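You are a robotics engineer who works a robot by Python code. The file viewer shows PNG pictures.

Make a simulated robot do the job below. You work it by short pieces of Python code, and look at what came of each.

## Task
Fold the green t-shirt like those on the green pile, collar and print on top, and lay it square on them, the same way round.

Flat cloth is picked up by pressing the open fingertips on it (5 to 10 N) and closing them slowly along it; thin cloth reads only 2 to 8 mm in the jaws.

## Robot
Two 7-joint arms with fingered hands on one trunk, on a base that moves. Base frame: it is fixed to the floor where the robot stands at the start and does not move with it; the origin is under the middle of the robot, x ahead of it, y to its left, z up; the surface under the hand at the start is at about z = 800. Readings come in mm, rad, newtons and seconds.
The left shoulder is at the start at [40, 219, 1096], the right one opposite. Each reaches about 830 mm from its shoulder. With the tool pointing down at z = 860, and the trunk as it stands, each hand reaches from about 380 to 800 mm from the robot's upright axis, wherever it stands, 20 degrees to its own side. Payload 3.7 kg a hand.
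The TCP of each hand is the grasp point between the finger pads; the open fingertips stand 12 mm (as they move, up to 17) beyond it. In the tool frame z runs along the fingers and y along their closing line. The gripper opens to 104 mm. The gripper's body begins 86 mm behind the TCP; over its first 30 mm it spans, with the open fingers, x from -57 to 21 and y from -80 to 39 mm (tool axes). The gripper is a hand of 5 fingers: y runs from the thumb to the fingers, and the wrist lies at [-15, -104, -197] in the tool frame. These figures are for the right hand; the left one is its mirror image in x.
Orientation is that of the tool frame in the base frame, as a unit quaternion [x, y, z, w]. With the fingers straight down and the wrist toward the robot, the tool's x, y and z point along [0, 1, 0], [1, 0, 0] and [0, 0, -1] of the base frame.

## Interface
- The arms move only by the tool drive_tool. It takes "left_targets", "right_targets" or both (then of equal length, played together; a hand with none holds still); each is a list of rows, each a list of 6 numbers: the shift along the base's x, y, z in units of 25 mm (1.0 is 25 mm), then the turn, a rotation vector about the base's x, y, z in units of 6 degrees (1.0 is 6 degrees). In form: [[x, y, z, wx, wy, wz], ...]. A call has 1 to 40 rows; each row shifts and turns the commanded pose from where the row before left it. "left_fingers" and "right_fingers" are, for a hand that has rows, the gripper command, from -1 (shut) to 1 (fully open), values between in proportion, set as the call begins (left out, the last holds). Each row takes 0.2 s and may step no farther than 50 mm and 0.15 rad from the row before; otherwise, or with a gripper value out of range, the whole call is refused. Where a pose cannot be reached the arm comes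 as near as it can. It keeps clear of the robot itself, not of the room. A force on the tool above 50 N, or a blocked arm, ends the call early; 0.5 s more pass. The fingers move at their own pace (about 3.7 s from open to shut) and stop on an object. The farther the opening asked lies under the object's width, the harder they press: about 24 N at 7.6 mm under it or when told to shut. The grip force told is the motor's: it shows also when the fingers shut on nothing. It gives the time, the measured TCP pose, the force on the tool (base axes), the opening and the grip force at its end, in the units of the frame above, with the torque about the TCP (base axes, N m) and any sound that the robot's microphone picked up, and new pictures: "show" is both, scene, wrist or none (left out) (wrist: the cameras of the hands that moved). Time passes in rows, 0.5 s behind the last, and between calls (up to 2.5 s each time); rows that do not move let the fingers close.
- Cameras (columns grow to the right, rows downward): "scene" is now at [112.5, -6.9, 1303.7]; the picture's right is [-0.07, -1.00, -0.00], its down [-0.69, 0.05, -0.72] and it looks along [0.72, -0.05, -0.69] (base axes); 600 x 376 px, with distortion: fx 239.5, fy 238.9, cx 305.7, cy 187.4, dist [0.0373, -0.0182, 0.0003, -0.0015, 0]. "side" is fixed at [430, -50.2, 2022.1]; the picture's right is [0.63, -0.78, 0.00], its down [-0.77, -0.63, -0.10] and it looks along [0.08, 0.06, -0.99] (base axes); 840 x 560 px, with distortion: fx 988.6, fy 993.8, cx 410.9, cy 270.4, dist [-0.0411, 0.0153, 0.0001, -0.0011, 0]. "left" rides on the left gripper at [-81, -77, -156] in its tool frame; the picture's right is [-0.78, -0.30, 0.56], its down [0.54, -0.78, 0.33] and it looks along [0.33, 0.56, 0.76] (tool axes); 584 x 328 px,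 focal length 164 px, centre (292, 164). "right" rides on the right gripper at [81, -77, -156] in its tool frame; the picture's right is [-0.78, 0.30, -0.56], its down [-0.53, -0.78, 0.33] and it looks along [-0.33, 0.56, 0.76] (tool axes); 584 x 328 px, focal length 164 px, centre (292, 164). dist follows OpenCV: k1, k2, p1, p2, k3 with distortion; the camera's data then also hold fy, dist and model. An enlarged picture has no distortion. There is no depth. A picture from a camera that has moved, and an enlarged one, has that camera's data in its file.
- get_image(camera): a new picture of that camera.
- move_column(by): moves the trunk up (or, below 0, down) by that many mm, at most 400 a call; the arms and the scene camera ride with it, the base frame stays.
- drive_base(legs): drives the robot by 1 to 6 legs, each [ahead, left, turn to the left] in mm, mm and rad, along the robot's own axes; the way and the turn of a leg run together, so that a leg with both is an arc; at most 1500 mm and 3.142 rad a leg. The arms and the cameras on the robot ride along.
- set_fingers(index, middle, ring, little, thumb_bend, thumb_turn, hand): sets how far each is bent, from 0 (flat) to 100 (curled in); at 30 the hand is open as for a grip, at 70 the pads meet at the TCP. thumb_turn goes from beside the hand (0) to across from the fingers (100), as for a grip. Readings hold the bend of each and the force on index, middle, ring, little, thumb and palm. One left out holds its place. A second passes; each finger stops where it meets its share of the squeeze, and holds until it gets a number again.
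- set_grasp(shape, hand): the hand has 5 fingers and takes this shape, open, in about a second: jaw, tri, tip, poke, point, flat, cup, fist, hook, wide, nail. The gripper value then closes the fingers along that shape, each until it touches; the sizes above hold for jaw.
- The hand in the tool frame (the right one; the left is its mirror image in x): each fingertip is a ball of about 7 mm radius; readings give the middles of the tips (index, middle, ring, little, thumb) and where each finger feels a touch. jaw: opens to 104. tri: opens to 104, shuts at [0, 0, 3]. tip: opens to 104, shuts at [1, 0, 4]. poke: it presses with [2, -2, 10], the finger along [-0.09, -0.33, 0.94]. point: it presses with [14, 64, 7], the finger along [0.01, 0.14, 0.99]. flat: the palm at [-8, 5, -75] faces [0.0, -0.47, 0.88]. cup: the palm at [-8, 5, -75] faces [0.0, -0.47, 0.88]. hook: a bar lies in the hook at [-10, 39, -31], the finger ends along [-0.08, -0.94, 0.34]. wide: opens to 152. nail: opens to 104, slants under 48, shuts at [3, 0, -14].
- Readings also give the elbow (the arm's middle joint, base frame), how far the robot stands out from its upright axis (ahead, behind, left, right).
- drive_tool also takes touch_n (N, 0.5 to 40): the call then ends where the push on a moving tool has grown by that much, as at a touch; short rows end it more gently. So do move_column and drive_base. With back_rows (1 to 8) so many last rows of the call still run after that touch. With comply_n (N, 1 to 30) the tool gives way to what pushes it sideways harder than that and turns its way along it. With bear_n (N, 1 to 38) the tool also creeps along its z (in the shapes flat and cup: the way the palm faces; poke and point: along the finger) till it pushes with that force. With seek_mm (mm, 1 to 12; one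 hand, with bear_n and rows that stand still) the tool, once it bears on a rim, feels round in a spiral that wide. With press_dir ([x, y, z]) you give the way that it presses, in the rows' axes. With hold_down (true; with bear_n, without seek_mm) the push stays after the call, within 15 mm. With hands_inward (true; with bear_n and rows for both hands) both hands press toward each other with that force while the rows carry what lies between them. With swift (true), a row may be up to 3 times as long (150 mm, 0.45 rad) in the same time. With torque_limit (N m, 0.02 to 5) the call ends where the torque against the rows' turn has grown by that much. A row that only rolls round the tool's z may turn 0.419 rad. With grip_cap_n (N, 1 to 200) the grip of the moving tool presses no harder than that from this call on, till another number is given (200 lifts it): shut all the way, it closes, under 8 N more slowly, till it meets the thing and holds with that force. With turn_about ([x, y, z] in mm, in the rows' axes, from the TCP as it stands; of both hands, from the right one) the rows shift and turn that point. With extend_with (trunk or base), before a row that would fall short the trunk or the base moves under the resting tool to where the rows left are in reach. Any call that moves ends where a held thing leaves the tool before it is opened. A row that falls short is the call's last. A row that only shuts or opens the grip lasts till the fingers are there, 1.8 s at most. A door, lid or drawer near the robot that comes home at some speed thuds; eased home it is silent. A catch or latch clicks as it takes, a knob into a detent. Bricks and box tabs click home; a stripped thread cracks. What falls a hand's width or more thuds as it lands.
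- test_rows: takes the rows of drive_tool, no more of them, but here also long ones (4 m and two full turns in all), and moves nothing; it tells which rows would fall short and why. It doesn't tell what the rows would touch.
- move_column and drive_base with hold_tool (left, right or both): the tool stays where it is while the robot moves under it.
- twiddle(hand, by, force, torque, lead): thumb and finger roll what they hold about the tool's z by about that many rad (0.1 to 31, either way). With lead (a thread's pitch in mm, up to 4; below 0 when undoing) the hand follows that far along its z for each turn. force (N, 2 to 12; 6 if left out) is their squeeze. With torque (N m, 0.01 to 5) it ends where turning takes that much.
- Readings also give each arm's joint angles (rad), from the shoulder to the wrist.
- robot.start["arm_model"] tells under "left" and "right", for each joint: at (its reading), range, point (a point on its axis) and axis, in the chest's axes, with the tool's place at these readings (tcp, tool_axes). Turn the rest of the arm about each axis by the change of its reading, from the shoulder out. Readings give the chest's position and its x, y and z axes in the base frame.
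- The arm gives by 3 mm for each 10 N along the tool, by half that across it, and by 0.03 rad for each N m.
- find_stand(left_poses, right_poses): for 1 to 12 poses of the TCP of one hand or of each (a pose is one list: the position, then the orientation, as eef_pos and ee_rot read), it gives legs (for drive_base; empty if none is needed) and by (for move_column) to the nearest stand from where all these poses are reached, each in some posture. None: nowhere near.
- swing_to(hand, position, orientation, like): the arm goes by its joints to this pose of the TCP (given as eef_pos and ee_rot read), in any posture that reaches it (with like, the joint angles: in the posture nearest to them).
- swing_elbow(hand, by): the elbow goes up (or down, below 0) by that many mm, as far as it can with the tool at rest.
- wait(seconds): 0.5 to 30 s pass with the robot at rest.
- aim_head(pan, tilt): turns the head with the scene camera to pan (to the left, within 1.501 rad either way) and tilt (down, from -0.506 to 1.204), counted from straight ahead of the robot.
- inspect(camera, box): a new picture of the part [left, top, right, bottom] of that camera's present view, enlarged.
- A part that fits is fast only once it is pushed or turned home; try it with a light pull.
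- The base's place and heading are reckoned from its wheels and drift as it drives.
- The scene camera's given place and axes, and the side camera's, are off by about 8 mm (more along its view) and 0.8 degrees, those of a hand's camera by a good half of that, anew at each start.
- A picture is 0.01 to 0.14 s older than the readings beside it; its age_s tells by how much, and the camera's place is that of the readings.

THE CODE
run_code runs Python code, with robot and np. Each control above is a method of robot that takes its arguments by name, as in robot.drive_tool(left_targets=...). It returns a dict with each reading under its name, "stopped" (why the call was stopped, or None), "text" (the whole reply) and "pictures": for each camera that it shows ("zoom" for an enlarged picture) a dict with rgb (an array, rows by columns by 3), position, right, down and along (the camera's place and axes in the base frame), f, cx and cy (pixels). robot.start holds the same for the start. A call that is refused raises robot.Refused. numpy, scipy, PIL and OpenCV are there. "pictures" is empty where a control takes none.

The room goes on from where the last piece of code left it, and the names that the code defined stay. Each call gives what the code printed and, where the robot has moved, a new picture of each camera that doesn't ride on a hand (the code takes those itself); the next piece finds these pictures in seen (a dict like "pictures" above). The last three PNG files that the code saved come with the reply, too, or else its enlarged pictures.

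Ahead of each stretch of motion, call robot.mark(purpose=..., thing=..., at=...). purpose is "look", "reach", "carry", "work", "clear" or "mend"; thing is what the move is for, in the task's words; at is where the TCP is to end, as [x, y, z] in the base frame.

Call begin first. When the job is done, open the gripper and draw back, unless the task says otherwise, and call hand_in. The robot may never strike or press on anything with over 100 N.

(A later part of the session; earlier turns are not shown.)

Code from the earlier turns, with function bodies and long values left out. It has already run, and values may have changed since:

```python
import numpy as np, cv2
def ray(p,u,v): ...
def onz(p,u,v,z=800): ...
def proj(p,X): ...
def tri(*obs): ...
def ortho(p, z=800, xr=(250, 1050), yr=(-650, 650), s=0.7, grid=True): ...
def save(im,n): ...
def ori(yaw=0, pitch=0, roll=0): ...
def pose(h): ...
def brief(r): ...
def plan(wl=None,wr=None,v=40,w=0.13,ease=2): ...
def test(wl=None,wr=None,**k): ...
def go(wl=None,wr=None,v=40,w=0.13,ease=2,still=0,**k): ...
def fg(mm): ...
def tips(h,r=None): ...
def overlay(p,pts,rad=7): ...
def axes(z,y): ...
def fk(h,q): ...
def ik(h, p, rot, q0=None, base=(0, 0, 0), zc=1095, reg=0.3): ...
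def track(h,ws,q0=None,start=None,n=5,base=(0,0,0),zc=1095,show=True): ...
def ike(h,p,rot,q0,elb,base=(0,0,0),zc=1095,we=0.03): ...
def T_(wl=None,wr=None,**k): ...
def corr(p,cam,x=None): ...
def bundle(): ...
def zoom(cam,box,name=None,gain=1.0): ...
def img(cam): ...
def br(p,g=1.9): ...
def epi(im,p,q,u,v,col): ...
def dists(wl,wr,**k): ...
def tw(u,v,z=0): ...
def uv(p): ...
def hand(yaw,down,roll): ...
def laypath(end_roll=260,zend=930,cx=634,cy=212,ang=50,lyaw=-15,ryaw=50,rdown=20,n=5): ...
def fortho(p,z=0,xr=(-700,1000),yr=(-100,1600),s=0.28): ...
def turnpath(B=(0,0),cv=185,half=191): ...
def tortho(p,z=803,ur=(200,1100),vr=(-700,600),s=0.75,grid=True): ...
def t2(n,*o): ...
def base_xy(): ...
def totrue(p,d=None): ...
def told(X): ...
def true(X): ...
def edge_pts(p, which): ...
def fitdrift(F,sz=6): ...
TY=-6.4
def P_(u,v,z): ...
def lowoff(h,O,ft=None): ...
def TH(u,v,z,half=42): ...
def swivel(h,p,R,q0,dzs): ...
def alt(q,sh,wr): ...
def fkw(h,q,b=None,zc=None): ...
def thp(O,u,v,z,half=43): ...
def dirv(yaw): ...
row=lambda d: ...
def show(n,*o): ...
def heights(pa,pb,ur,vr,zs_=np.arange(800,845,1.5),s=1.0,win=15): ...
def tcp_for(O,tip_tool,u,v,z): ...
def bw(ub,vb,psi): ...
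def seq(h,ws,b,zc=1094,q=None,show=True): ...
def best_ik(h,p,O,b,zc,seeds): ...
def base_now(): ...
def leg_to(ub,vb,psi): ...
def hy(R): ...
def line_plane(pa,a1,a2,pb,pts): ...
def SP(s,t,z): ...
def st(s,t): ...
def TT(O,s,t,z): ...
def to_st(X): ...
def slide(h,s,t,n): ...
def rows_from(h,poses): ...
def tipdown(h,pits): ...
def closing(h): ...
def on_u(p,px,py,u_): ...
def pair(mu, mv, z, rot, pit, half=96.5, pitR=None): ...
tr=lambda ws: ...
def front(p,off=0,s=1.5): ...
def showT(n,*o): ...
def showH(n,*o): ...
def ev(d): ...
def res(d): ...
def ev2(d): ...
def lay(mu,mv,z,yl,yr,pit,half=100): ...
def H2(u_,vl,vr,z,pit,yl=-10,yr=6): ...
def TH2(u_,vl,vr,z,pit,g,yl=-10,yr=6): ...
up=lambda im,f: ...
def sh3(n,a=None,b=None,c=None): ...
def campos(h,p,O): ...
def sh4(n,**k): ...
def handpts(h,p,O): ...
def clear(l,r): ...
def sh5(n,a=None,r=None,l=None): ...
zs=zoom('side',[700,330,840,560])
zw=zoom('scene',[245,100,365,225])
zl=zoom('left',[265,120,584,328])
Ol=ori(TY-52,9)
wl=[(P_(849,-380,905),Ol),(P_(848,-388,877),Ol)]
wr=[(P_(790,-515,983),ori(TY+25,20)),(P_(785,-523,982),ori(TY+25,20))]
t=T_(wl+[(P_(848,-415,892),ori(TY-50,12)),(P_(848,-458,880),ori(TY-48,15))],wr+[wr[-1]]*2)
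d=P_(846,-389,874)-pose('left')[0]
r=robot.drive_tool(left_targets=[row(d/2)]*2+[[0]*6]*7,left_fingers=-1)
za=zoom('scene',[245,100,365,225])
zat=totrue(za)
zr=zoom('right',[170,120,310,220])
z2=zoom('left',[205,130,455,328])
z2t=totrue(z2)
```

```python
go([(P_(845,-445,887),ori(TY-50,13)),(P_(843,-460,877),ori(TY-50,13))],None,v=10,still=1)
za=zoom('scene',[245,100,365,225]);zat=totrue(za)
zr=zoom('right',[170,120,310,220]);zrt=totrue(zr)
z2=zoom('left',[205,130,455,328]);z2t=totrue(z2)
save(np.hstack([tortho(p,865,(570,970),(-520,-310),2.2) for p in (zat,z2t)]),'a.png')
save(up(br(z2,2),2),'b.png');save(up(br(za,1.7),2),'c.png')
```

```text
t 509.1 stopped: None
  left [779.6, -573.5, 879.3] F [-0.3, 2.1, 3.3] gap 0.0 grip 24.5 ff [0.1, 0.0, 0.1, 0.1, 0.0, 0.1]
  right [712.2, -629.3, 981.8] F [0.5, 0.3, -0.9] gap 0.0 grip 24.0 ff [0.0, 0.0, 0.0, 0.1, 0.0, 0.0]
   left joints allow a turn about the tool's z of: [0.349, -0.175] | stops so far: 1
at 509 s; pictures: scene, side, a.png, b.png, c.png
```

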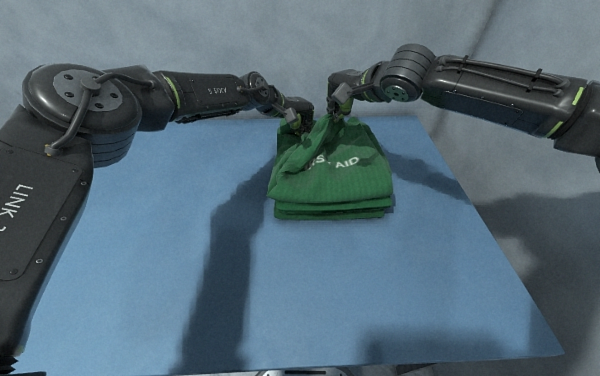

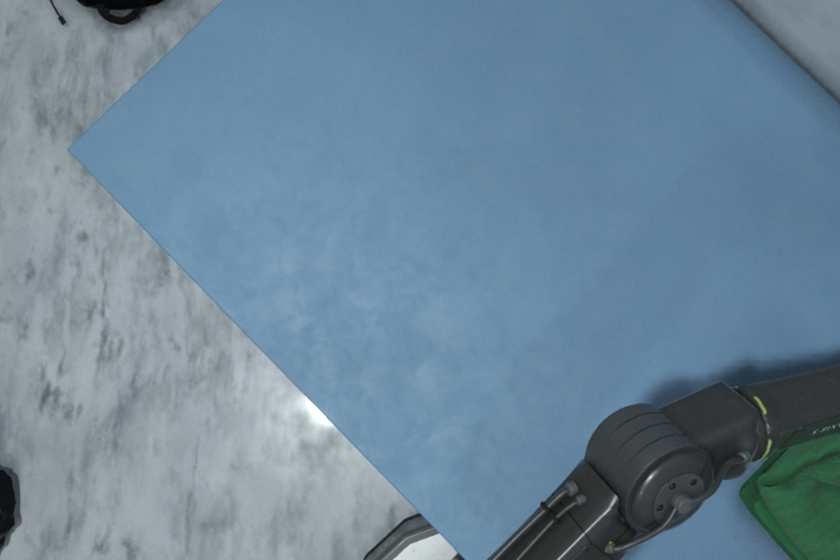

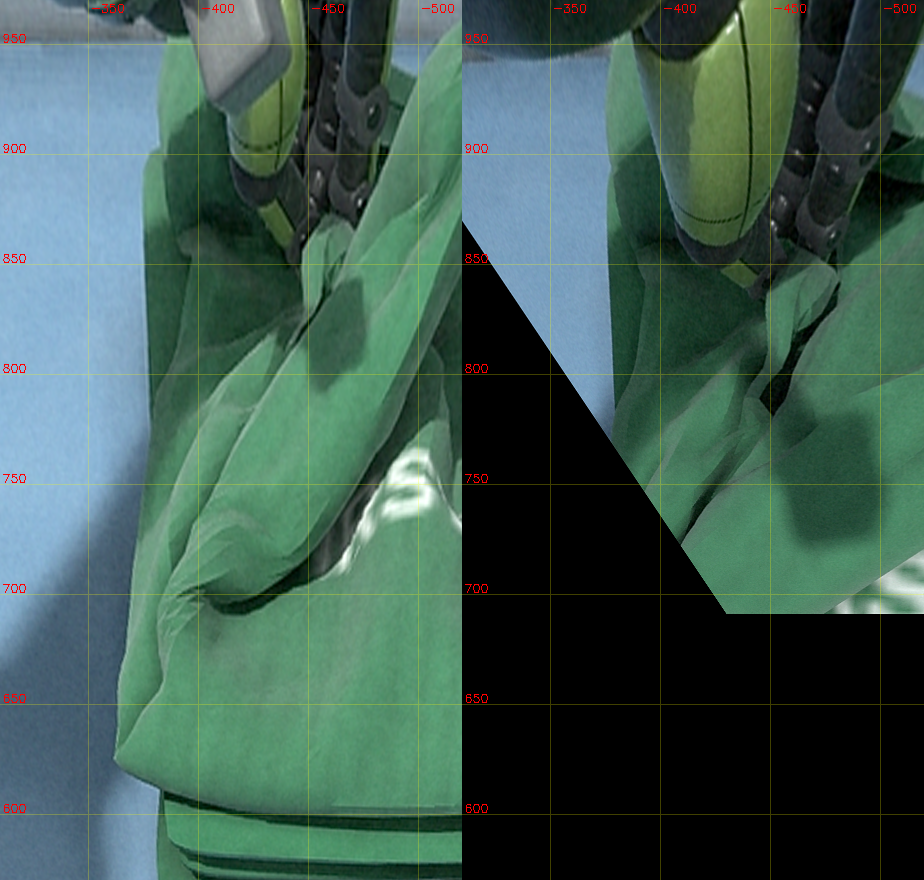

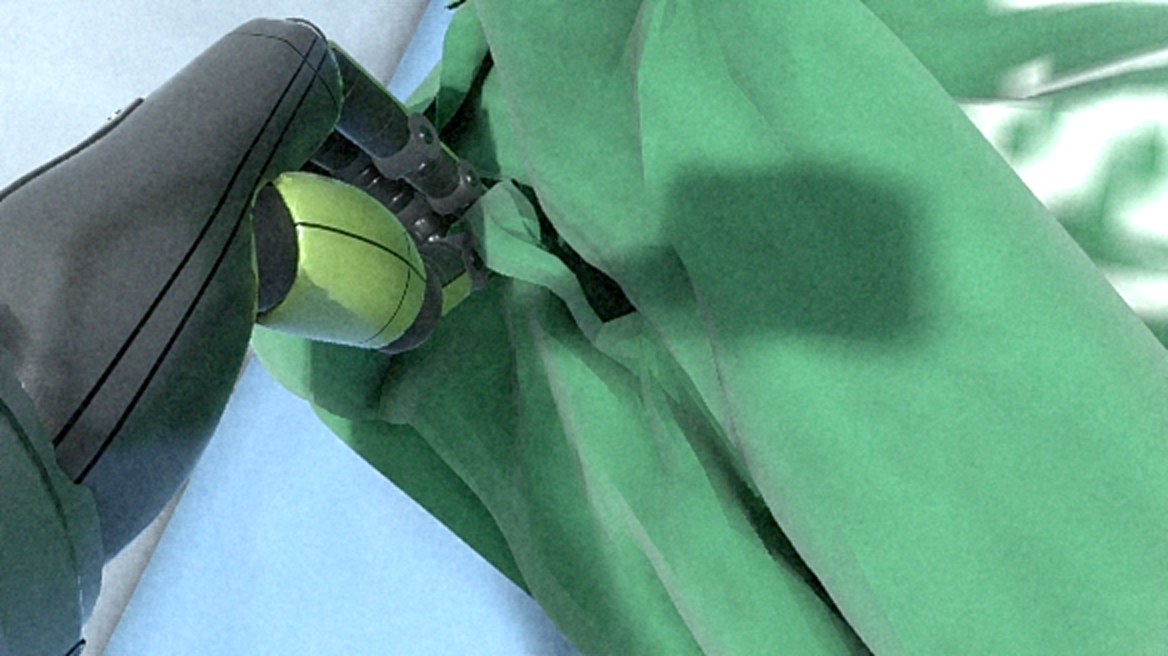

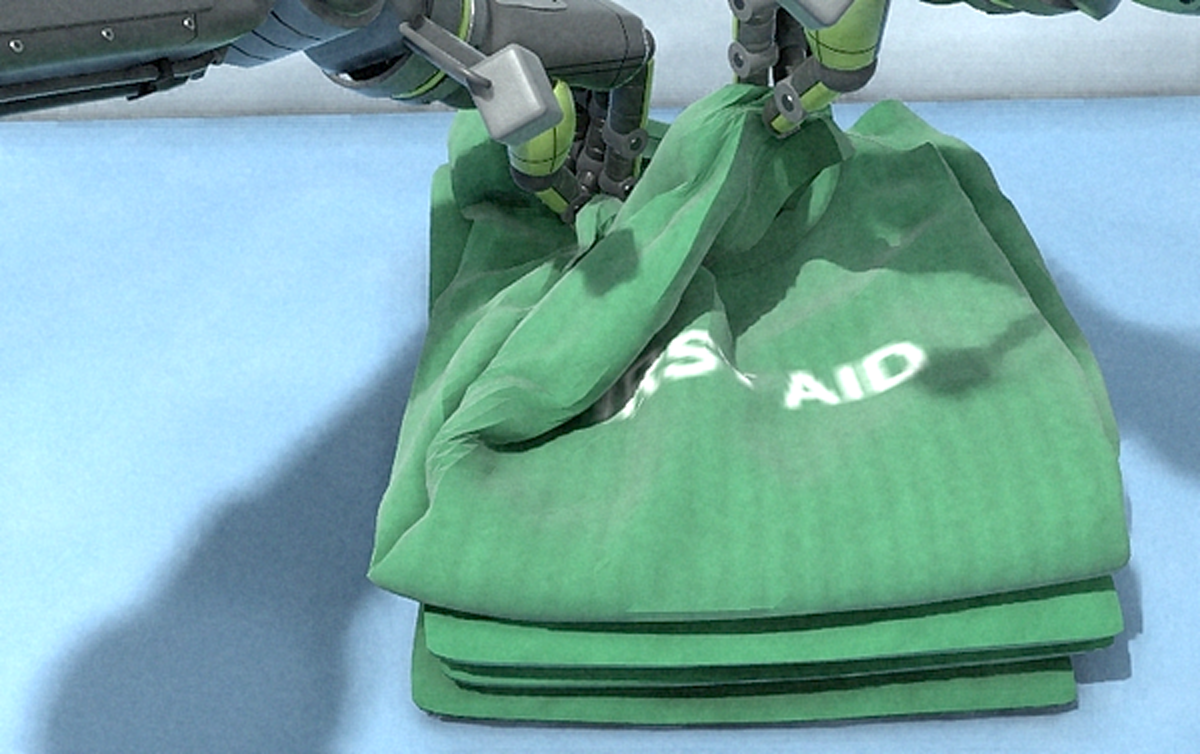

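```python
robot.mark(purpose='clear',thing='lower left flap of the green t-shirt',at=list(map(float,P_(840,-400,945))))
r=robot.drive_tool(left_targets=[[0]*6]*2+[row([0,0,2])]*3,left_fingers=fg(22));brief(r)
go([(P_(850,-456,912),ori(TY-50,14)),(P_(840,-400,945),ori(TY-50,20))],None,v=18,still=1)
za=zoom('scene',[255,105,335,175]);zat=totrue(za)
zr=zoom('right',[170,120,310,220]);zrt=totrue(zr)
z2=zoom('left',[245,130,445,280]);z2t=totrue(z2)
save(up(br(zr,1.8),2),'a.png');save(up(br(z2,1.8),2),'b.png');save(up(br(za,1.8),2),'c.png')
```

```text
t 511.2 stopped: None
  left [778.3, -574.8, 883.1] F [-0.5, 0.4, 0.5] gap 15.9 grip 2.3 ff [0.1, 0.1, 0.1, 0.0, 0.1, 0.0]
  right [712.4, -629.6, 981.5] F [0.4, 0.2, -1.0] gap 0.0 grip 23.7 ff [0.0, 0.0, 0.0, 0.0, 0.0, 0.1]
   left joints allow a turn about the tool's z of: [0.349, -0.175] | stops so far: 1
t 513.6 stopped: None
  left [784.3, -515.0, 945.1] F [-0.6, 0.7, 0.3] gap 20.9 grip 0.0 ff [0.0, 0.0, 0.1, 0.1, 0.1, 0.1]
  right [712.5, -629.2, 981.4] F [0.3, 0.2, -0.8] gap 0.0 grip 24.2 ff [0.0, 0.0, 0.0, 0.0, 0.0, 0.1]
   left joints allow a turn about the tool's z of: [0.524, -0.349] | stops so far: 1
at 514 s; pictures: scene, side, a.png, b.png, c.png
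```

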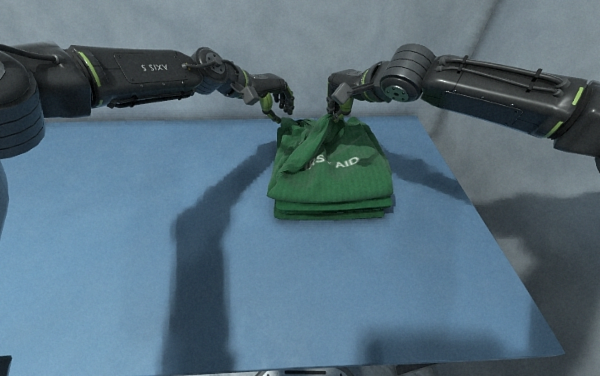

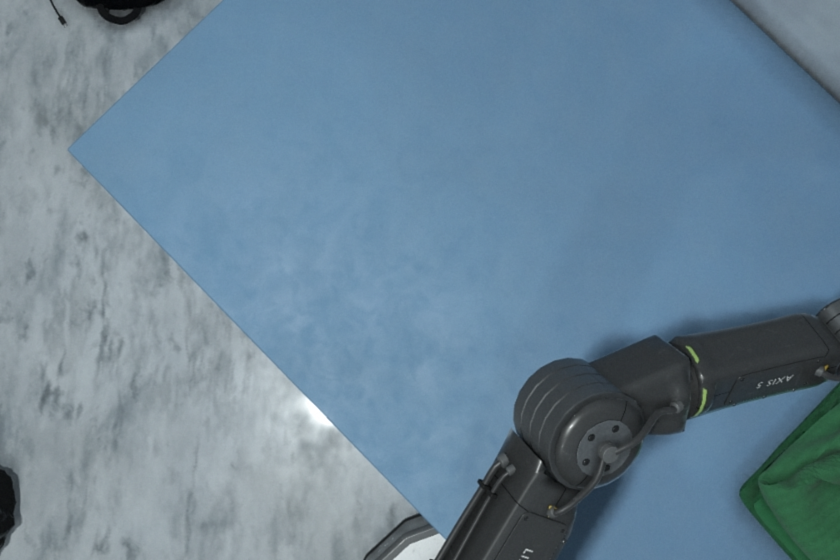

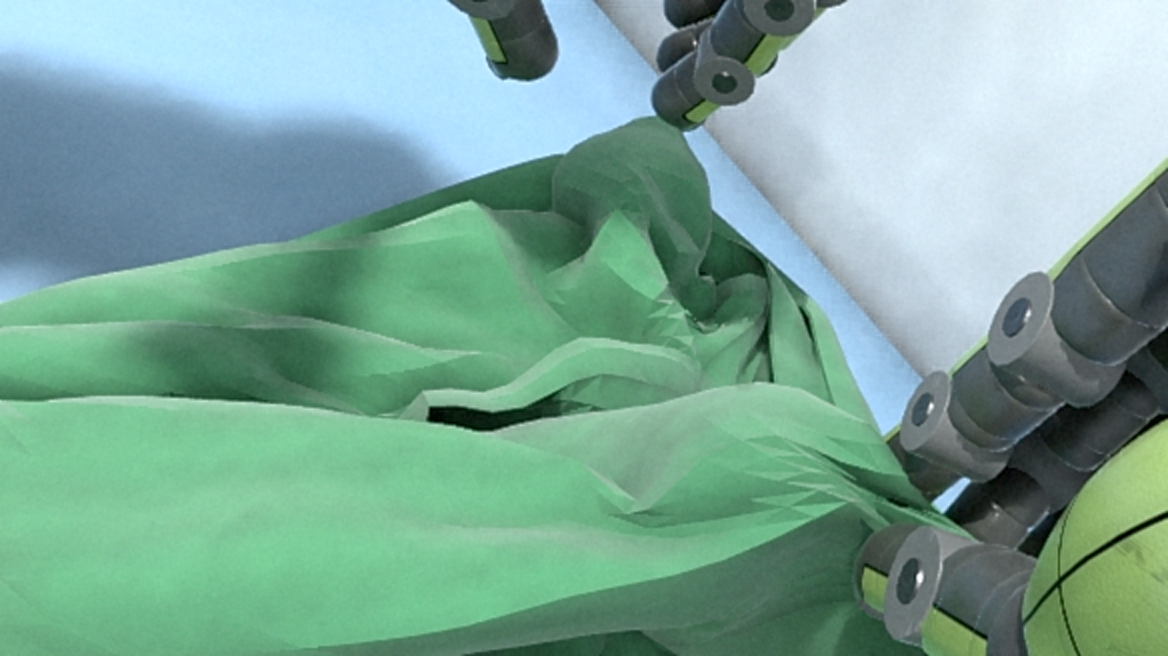

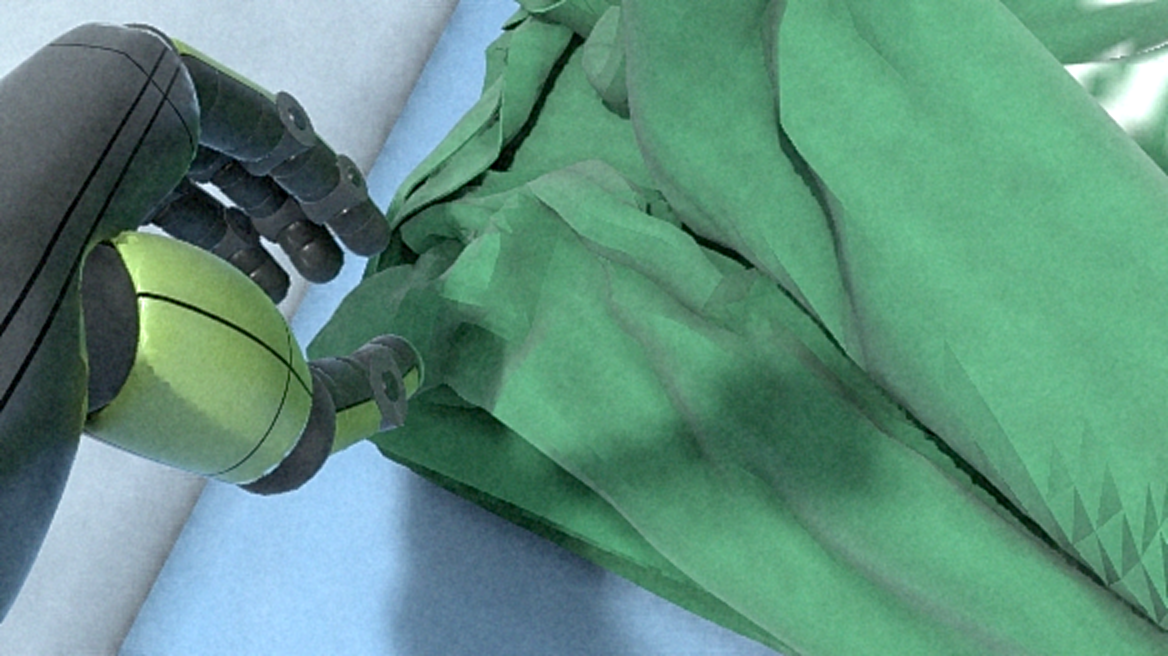

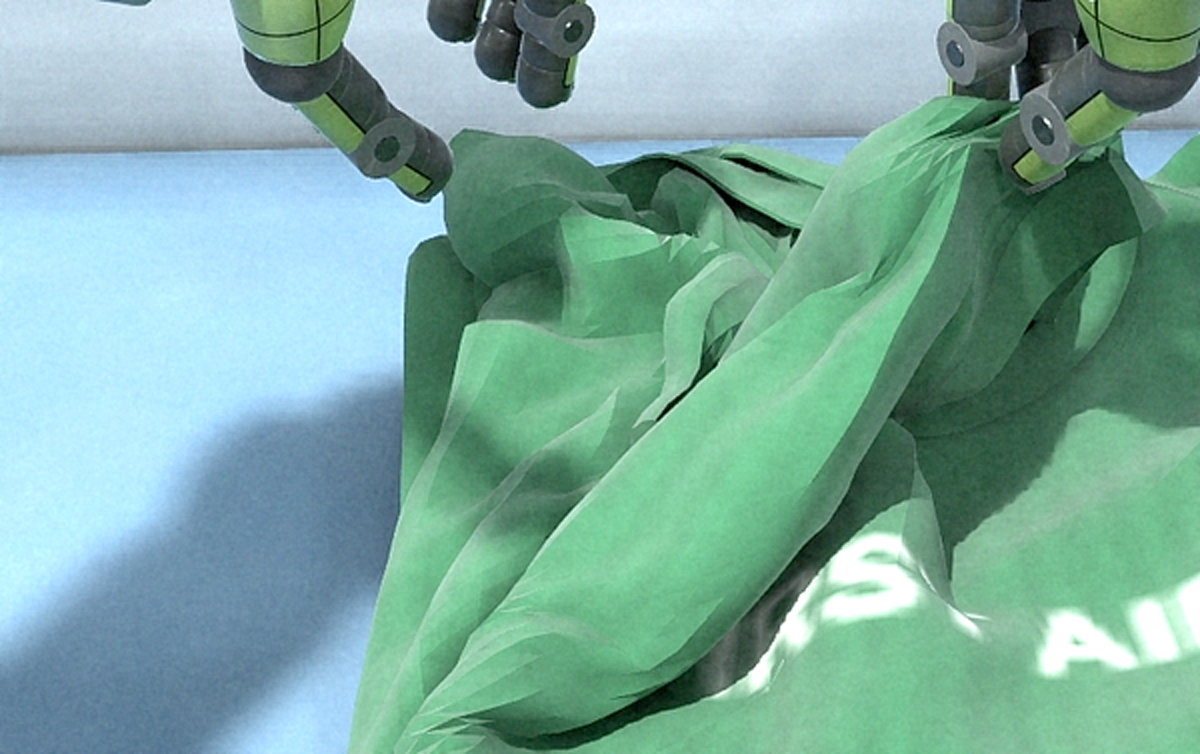

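```python
sh5('peak',(566,214),(618,210),(443,280))
sh5('knot',(725,254),(585,338),(528,185))
sh5('far bump',(463,130),(655,118),(310,350))
sh5('far bump r',(550,140),(708,185),(380,270))
sh5('corner',(468,323),(474,201),(494,415))
sh5('pleat',(617,390),(485,353),(605,262))
sh5('edge',(640,422),(425,393),(705,305))
sh5('hem',(675,155),(768,265),(390,225))
sh5('pile far corner',(412,252),(553,157),(378,445))
```

```text
peak [ 849.6 -422.2  907.6] [1.1 1.5 0.5]
knot [ 817.9 -455.1  914.3] [7.6 9.2 8. ]
far bump [ 907.7 -391.2  895. ] [1.9 0.3 1.6]
far bump r [ 885.6 -421.6  905.9] [3.9 4.7 4.1]
corner [ 832.9 -394.9  884.5] [0.6 2.5 2.8]
pleat [ 801.9 -437.9  892.2] [6.6 1.1 7.4]
edge [ 781.2 -439.1  890.4] [1.1 1.9 2.4]
hem [ 911.8 -450.3  885.6] [2.1 2.5 1.3]
pile far corner [ 891.8 -375.7  863.6] [3.2 2.4 5.2]
at 514 s; pictures: none, as the robot has not moved
```

```python
Ol=ori(TY-52,11)
wl=[(P_(836,-392,915),Ol),(P_(836,-400,892),Ol),(P_(842,-440,888),ori(TY-50,12)),(P_(850,-485,886),ori(TY-47,15))]
wo=[(P_(856,-482,915),ori(TY-47,17)),(P_(842,-410,948),ori(TY-50,21))]
t=T_(wl+wo,None);print([clear(w,pose('right')) for w in wl+wo])
if 'every row' in t['text']:
    robot.mark(purpose='work',thing='lower left flap of the green t-shirt, smoothed flat',at=list(map(float,wl[-1][0])))
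    go(wl,None,v=12,left_fingers=fg(8),touch_n=6)
    zr0=zoom('right',[170,120,310,220])
    go(wo,None,v=20,still=1)
    za=zoom('scene',[255,105,335,175]);zat=totrue(za)
    zr=zoom('right',[170,120,310,220]);zrt=totrue(zr)
    z2=zoom('left',[245,130,445,280]);z2t=totrue(z2)
    save(up(br(zr,1.8),2),'a.png');save(up(br(z2,1.8),2),'b.png');save(up(br(za,1.8),2),'c.png')
```

```text
9 9 every row is in reach
[(89, (np.int64(5), np.int64(3))), (83, (np.int64(5), np.int64(0))), (54, (np.int64(5), np.int64(0))), (30, (np.int64(7), np.int64(0))), (31, (np.int64(7), np.int64(3))), (76, (np.int64(5), np.int64(3)))]
t 519.9 stopped: None
  left [782.6, -601.6, 886.5] F [-0.9, 1.2, 1.2] gap 8.5 grip 0.1 ff [0.1, 0.0, 0.1, 0.0, 0.1, 0.1]
  right [712.3, -629.6, 981.5] F [0.5, 0.2, -0.8] gap 0.0 grip 24.0 ff [0.0, 0.0, 0.0, 0.0, 0.0, 0.0]
   left joints allow a turn about the tool's z of: [0.349, -0.175] | stops so far: 1
t 522.2 stopped: None
  left [784.7, -525.2, 947.9] F [-0.7, 0.3, 0.4] gap 7.6 grip 0.1 ff [0.0, 0.0, 0.0, 0.0, 0.0, 0.0]
  right [712.6, -629.1, 981.4] F [0.3, 0.2, -0.8] gap 0.0 grip 23.7 ff [0.0, 0.0, 0.0, 0.1, 0.1, 0.0]
   left joints allow a turn about the tool's z of: [0.524, -0.349] | stops so far: 1
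at 522 s; pictures: scene, side, a.png, b.png, c.png
```

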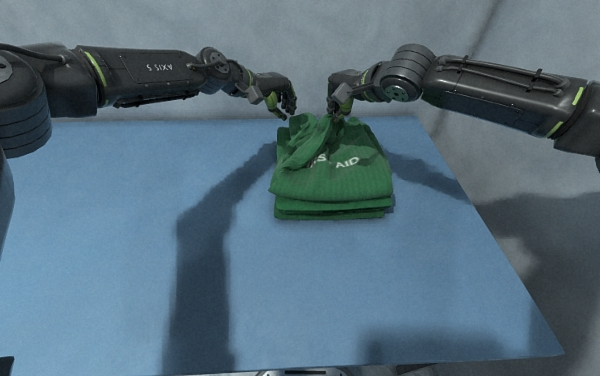

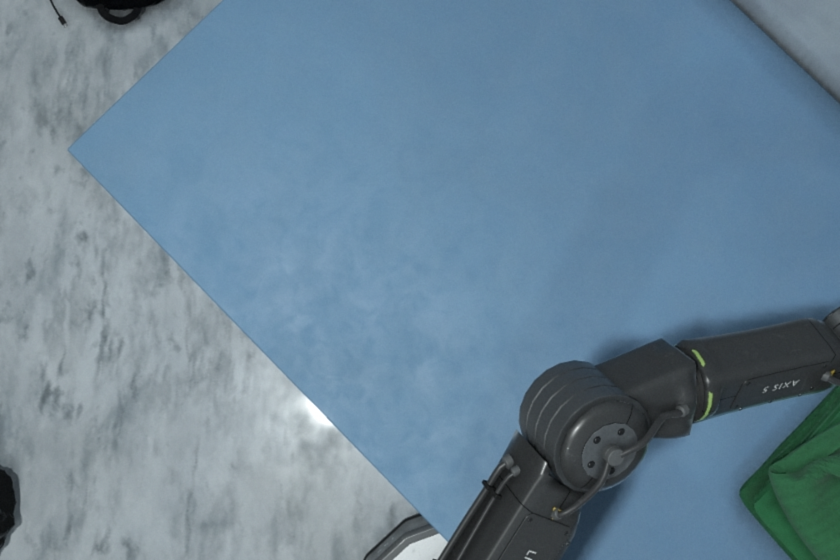

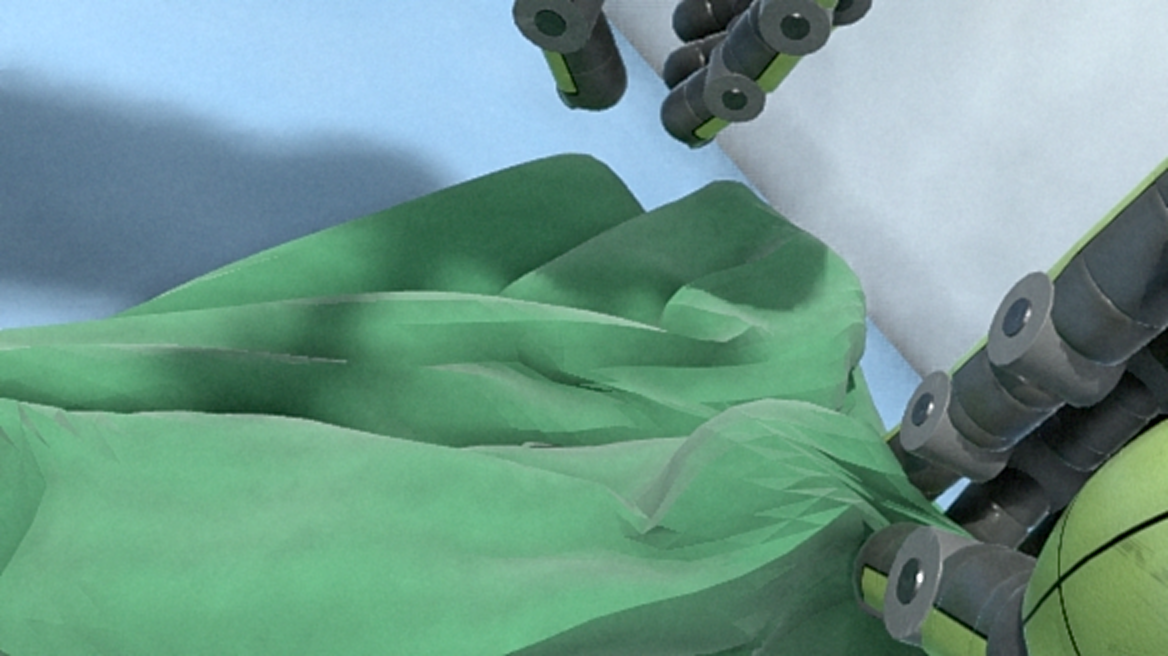

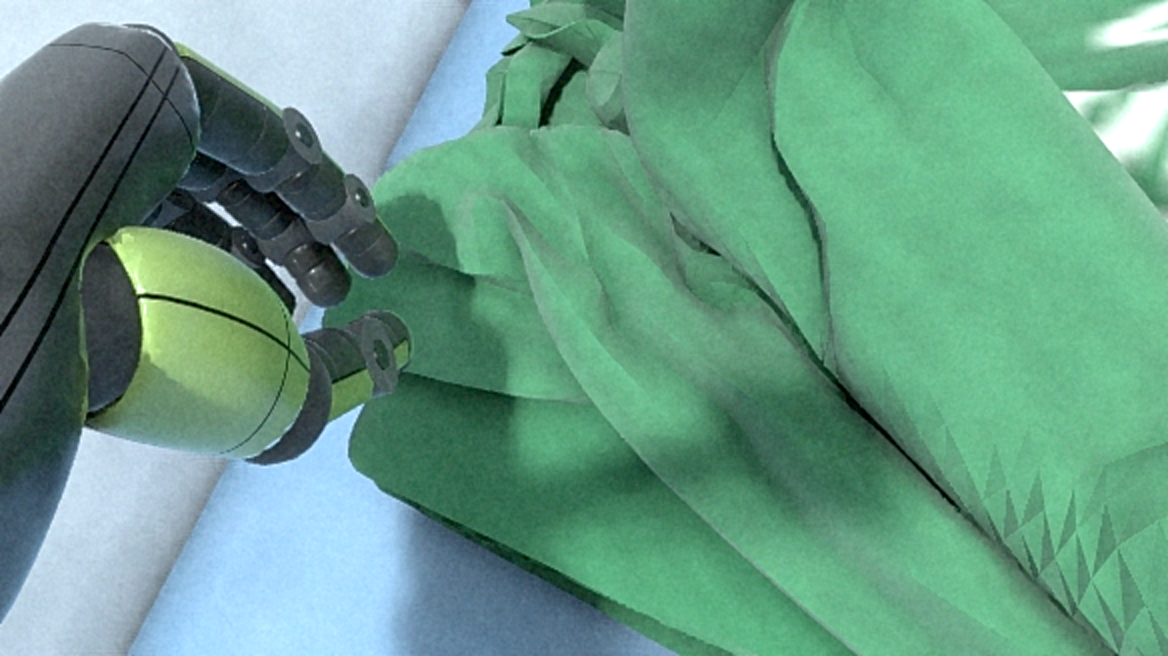

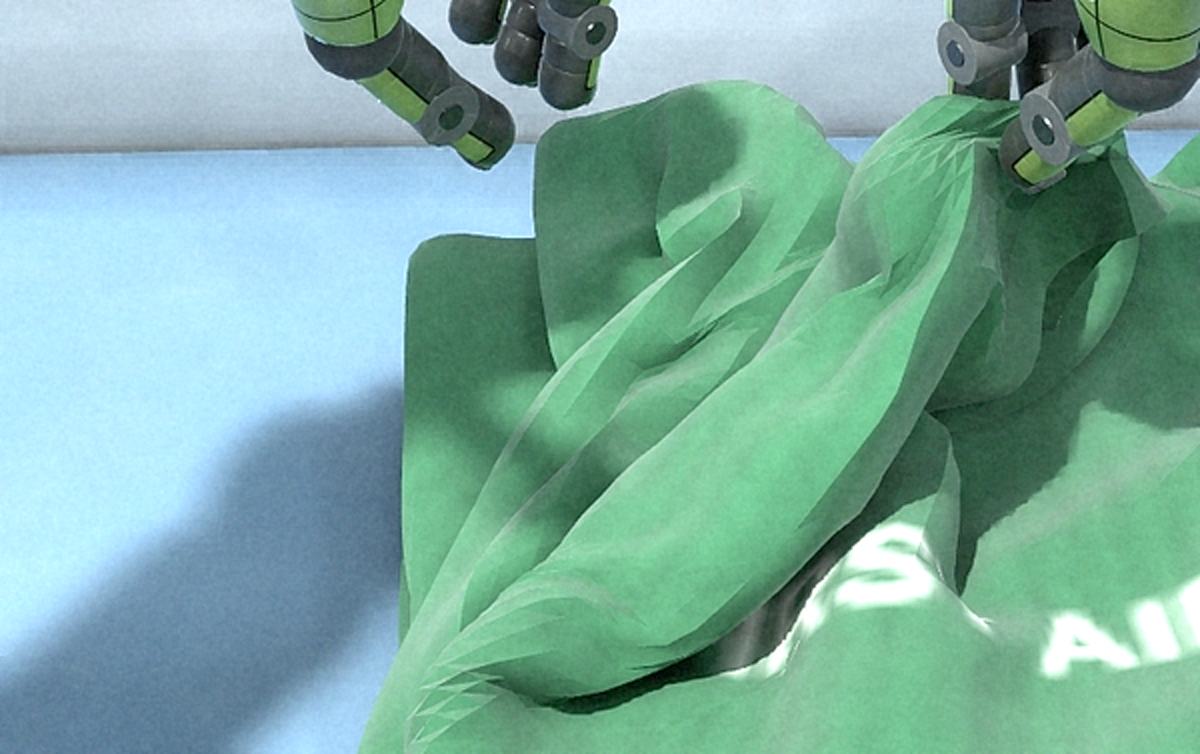

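```python
sh5('far corner',(540,130),(722,181),(325,310))
sh5('far top',(745,80),(850,270),(385,175))
sh5('edge notch',(556,370),(503,292),(590,402))
sh5('ridge end',(700,250),(665,329),(510,205))
sh5('small',(665,255),(668,305),(475,275))
sh5('pile far corner',(420,240),(585,153),(352,455))
zs=zoom('side',[700,330,840,560]);zw=zoom('scene',[240,100,420,228]);zl=zoom('left',[245,90,584,328])
save(np.hstack([tortho(totrue(zw),870,(560,980),(-710,-300),2),tortho(totrue(zl),870,(560,980),(-560,-300),2)]),'a.png')
save(up(br(zw,1.5),2),'b.png');save(up(br(zl,1.7),2),'c.png')
```

```text
far corner [ 919.3 -416.4  890.6] [3.2 0.9 2.6]
far top [ 903.8 -470.5  913.3] [1.2 2.9 2. ]
edge notch [ 815.7 -420.   882.7] [1.7 7.9 6.7]
ridge end [ 833.6 -458.   910.5] [4.6 0.8 5. ]
small [ 862.7 -447.   886.5] [2.2 2.3 0.2]
pile far corner [ 906.9 -377.8  861. ] [0.2 2.3 2.4]
at 522 s; pictures: a.png, b.png, c.png
```

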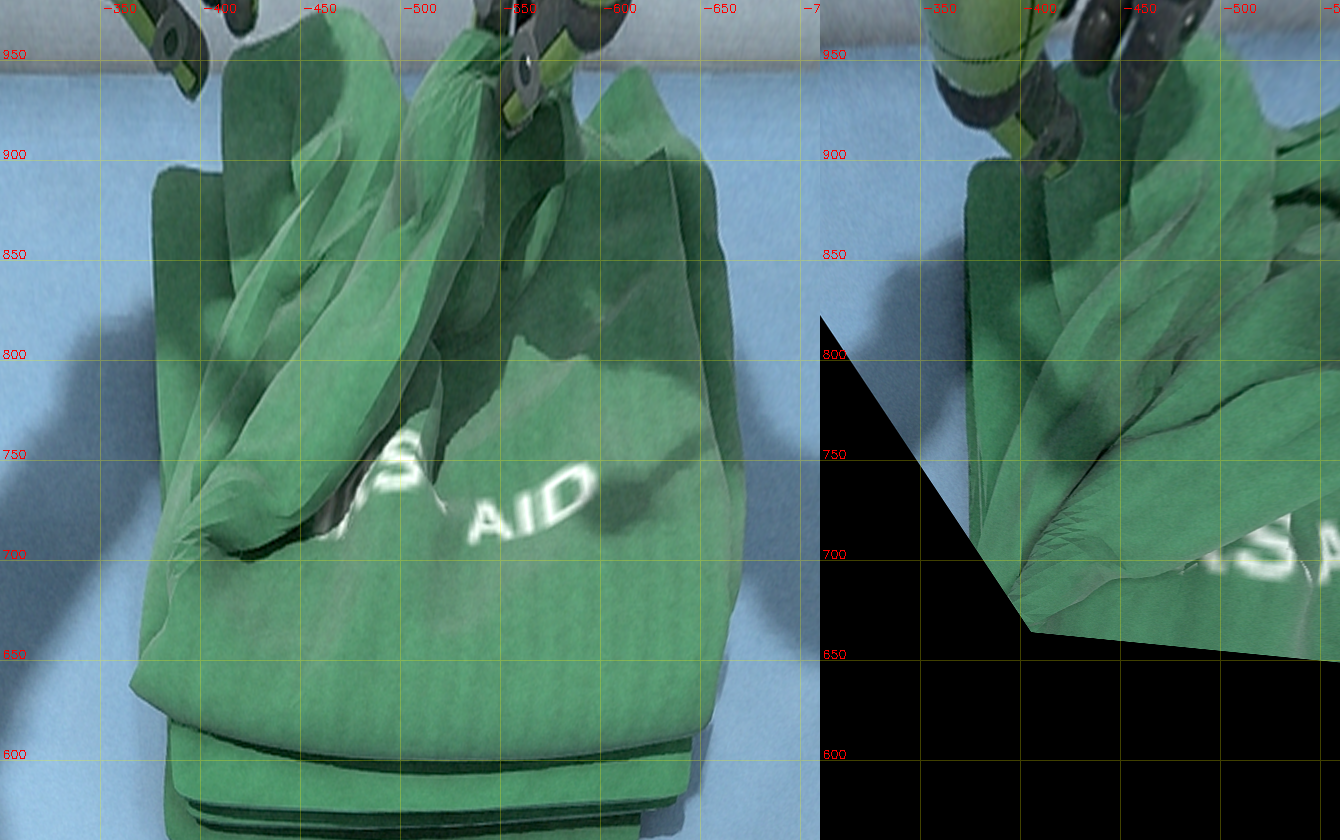

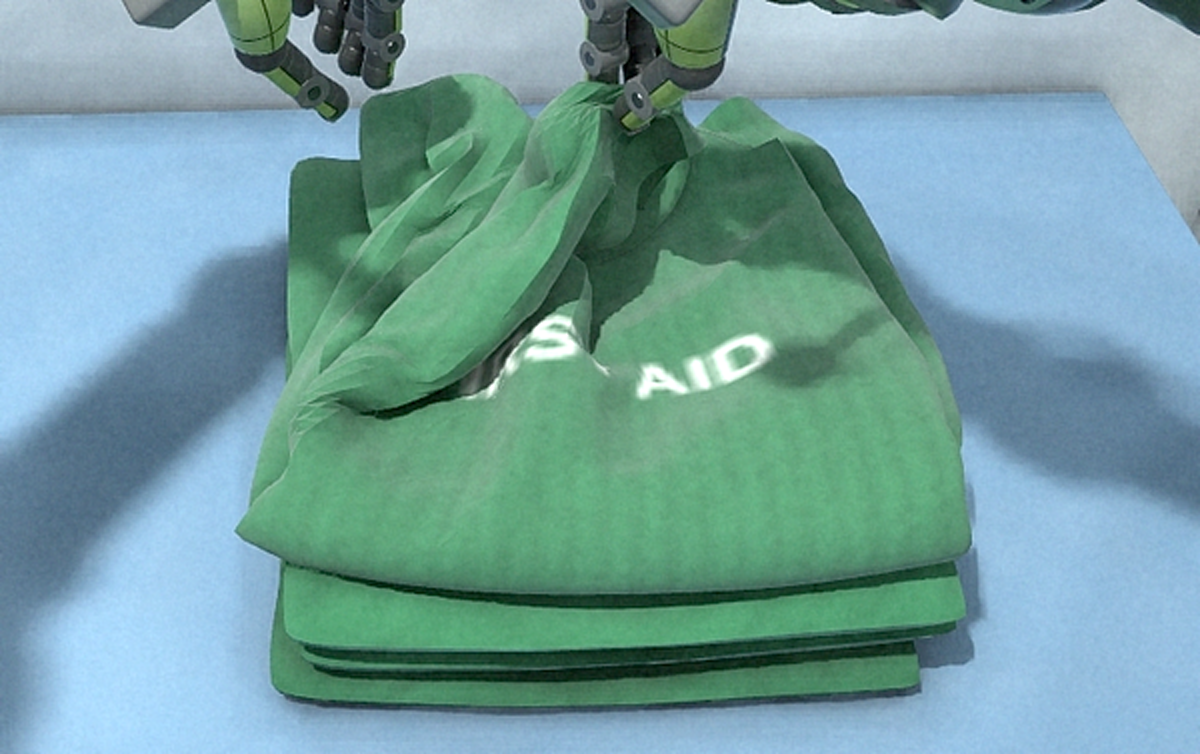

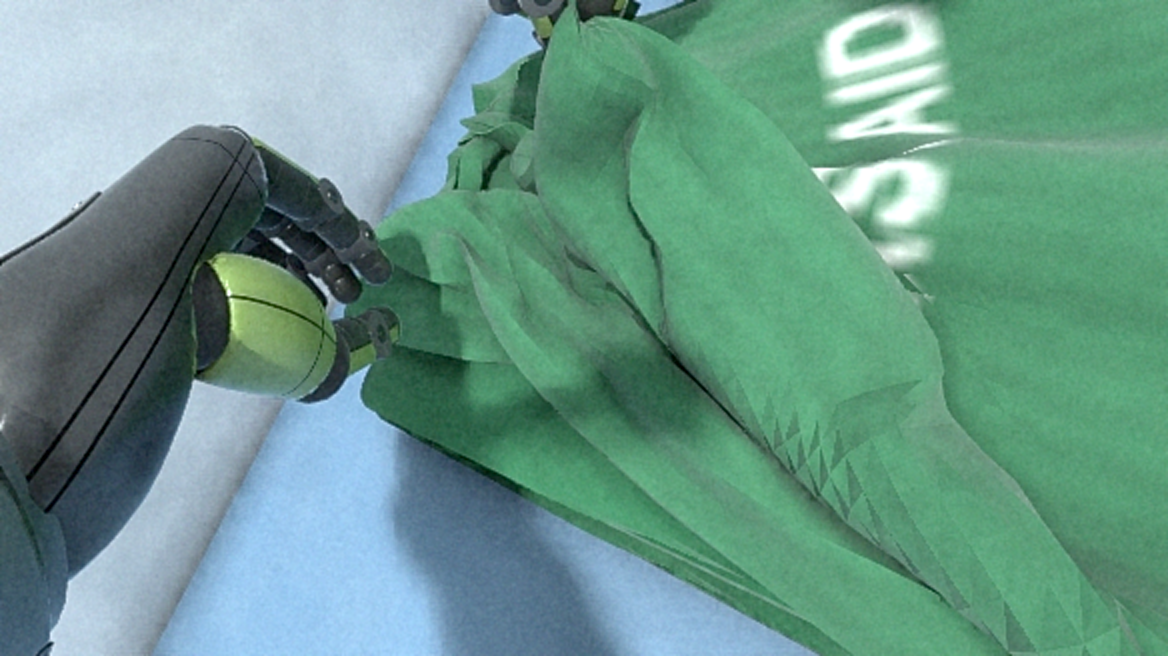

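```python
Ol=ori(TY-41,22)
wl=[(P_(878,-450,935),Ol),(P_(885,-462,899),Ol)]
t=T_(wl+[(P_(892,-430,900),Ol),(P_(898,-392,882),Ol)],None);print([clear(w,pose('right')) for w in wl])
if 'every row' in t['text']:
    robot.mark(purpose='mend',thing='far end of the lower left edge of the green t-shirt',at=list(map(float,wl[-1][0])))
    go(wl,None,v=14,left_fingers=fg(46),still=1)
    print([uv(true(x)).round() for x in tips('left')])
    za=zoom('scene',[260,95,340,160]);zat=totrue(za)
    zr=zoom('right',[190,120,320,210]);zrt=totrue(zr)
    z2=zoom('left',[245,130,385,240]);z2t=totrue(z2)
    save(up(br(zr,2),2),'a.png');save(up(br(z2,2),2),'b.png');save(up(br(za,1.8),2),'c.png')
```

```text
7 7 every row is in reach
[(59, (np.int64(11), np.int64(5))), (56, (np.int64(11), np.int64(5)))]
t 524.3 stopped: None
  left [820.7, -582.8, 899.3] F [-0.8, 0.4, 0.3] gap 45.1 grip 0.0 ff [0.1, 0.1, 0.1, 0.1, 0.0, 0.0]
  right [712.4, -629.5, 981.4] F [0.3, 0.4, -0.6] gap 0.0 grip 24.7 ff [0.1, 0.1, 0.0, 0.0, 0.0, 0.0]
   left joints allow a turn about the tool's z of: [0.349, -0.175] | stops so far: 1
[array([ 905., -485.,  907.]), array([ 915., -472.,  907.]), array([ 924., -458.,  910.]), array([ 933., -445.,  924.]), array([ 864., -445.,  885.])]
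at 524 s; pictures: scene, side, a.png, b.png, c.png
```

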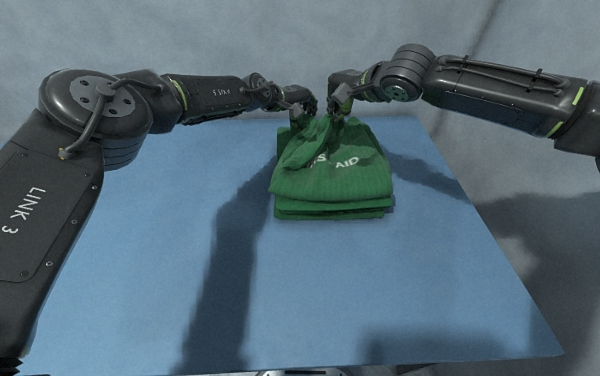

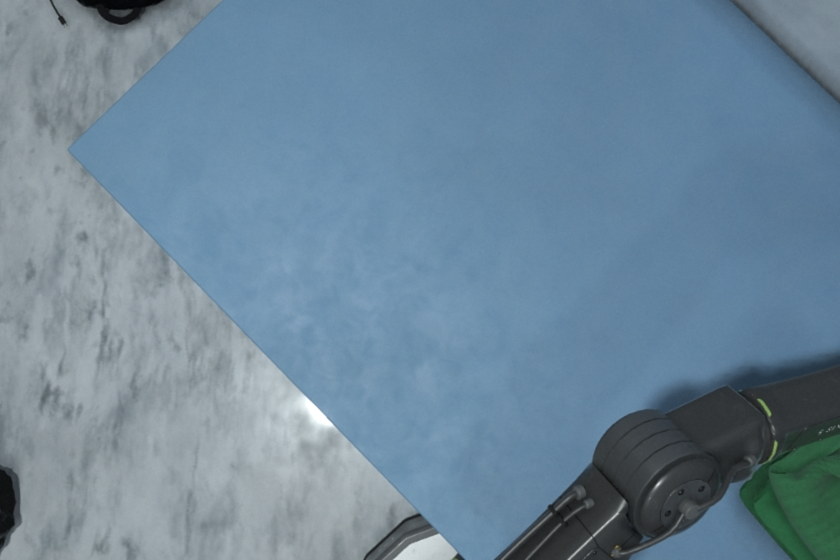

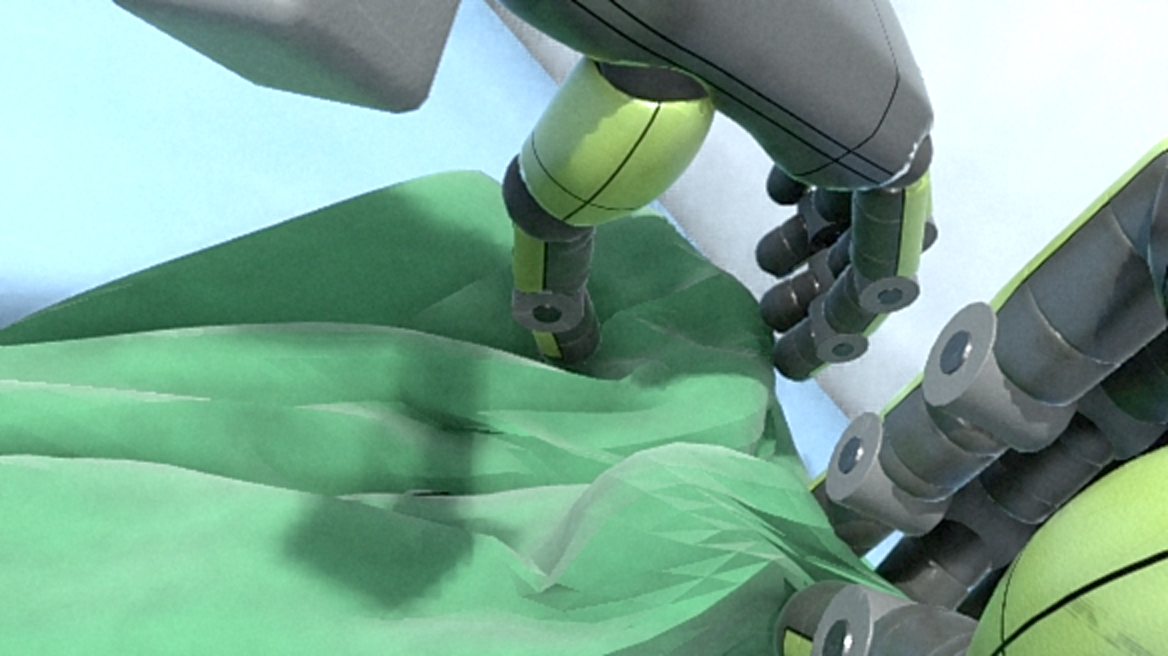

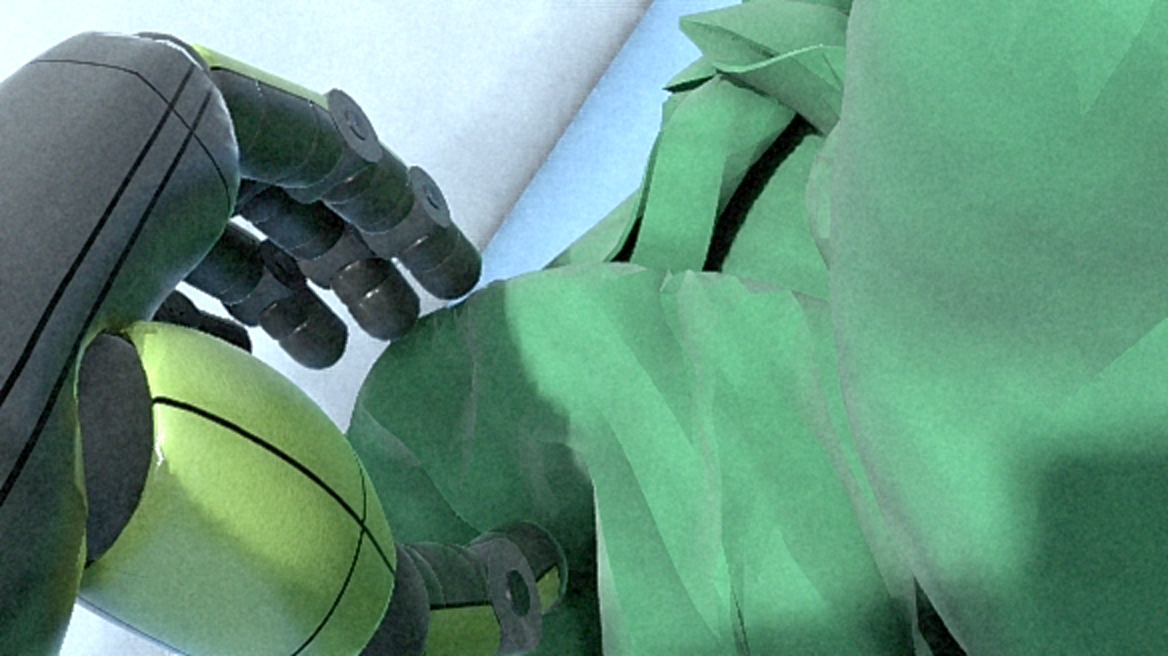

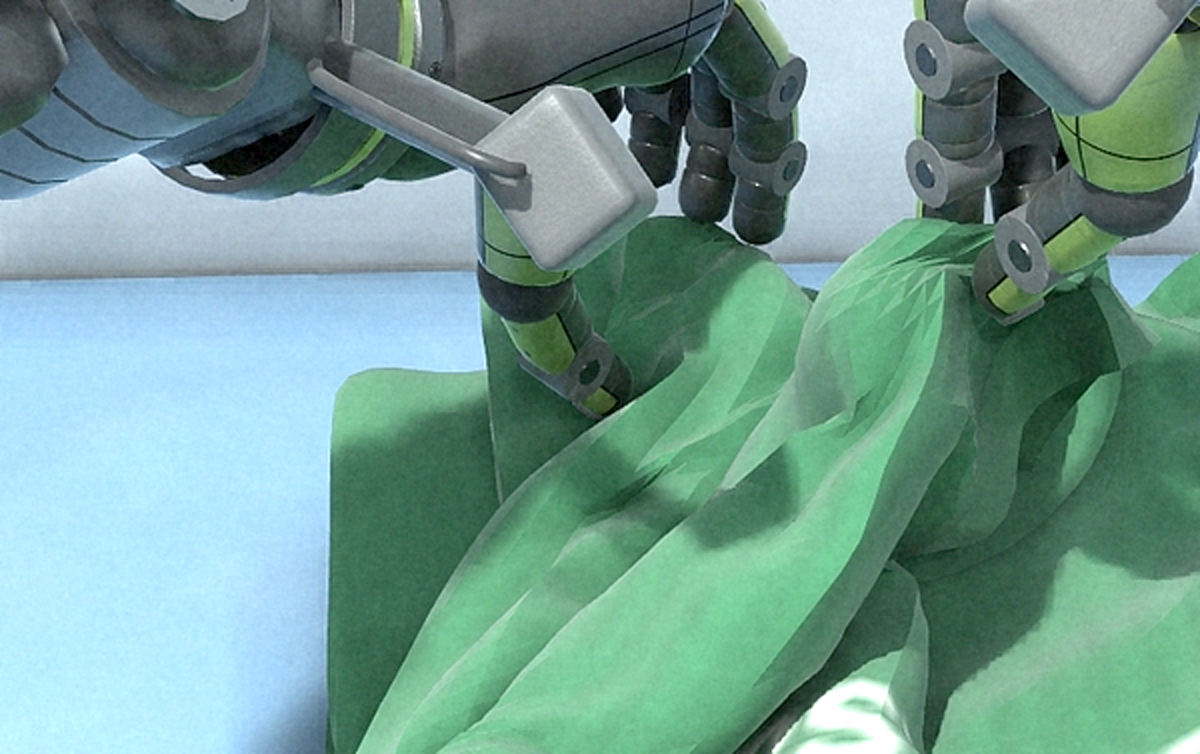

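```python
d=P_(887,-464,890)-pose('left')[0]
r=robot.drive_tool(left_targets=[row(d/4)]*4+[[0]*6]*6,left_fingers=-1);brief(r);print(r['left_fingertips'])
go([(P_(891,-440,896),Ol),(P_(896,-412,890),Ol)],None,v=10,still=1)
zw=zoom('scene',[245,95,365,225]);zat=totrue(zw)
zr=zoom('right',[150,110,320,220]);zrt=totrue(zr)
z2=zoom('left',[205,110,485,328]);z2t=totrue(z2)
save(np.hstack([tortho(p,870,(570,970),(-540,-330),2.2) for p in (zat,z2t,zrt)]),'a.png')
save(up(br(z2,1.8),2),'b.png');save(up(br(zr,1.8),2),'c.png')
```

```text
t 526.8 stopped: None
  left [822.2, -585.7, 889.8] F [-0.8, 0.9, 0.7] gap 0.0 grip 24.0 ff [0.1, 0.0, 0.0, 0.0, 0.0, 0.0]
  right [712.4, -629.5, 981.4] F [0.0, 0.3, -0.6] gap 0.0 grip 23.9 ff [0.1, 0.0, 0.0, 0.1, 0.0, 0.0]
   left joints allow a turn about the tool's z of: [0.349, -0.175] | stops so far: 1
[[-5.6, 3.1, 4.1], [13.5, 0.5, 3.9], [27.1, 0.2, -0.5], [42.2, 2.2, -12.2], [1.0, -10.4, 4.4]]
t 528.9 stopped: None
  left [838.4, -534.3, 889.6] F [-0.8, 0.4, 0.5] gap 0.0 grip 23.9 ff [0.1, 0.1, 0.0, 0.0, 0.0, 0.0]
  right [712.4, -629.4, 981.5] F [0.1, 0.2, -0.6] gap 0.0 grip 24.4 ff [0.0, 0.1, 0.1, 0.0, 0.0, 0.1]
   left joints allow a turn about the tool's z of: [0.349, -0.175] | stops so far: 1
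at 529 s; pictures: scene, side, a.png, b.png, c.png
```

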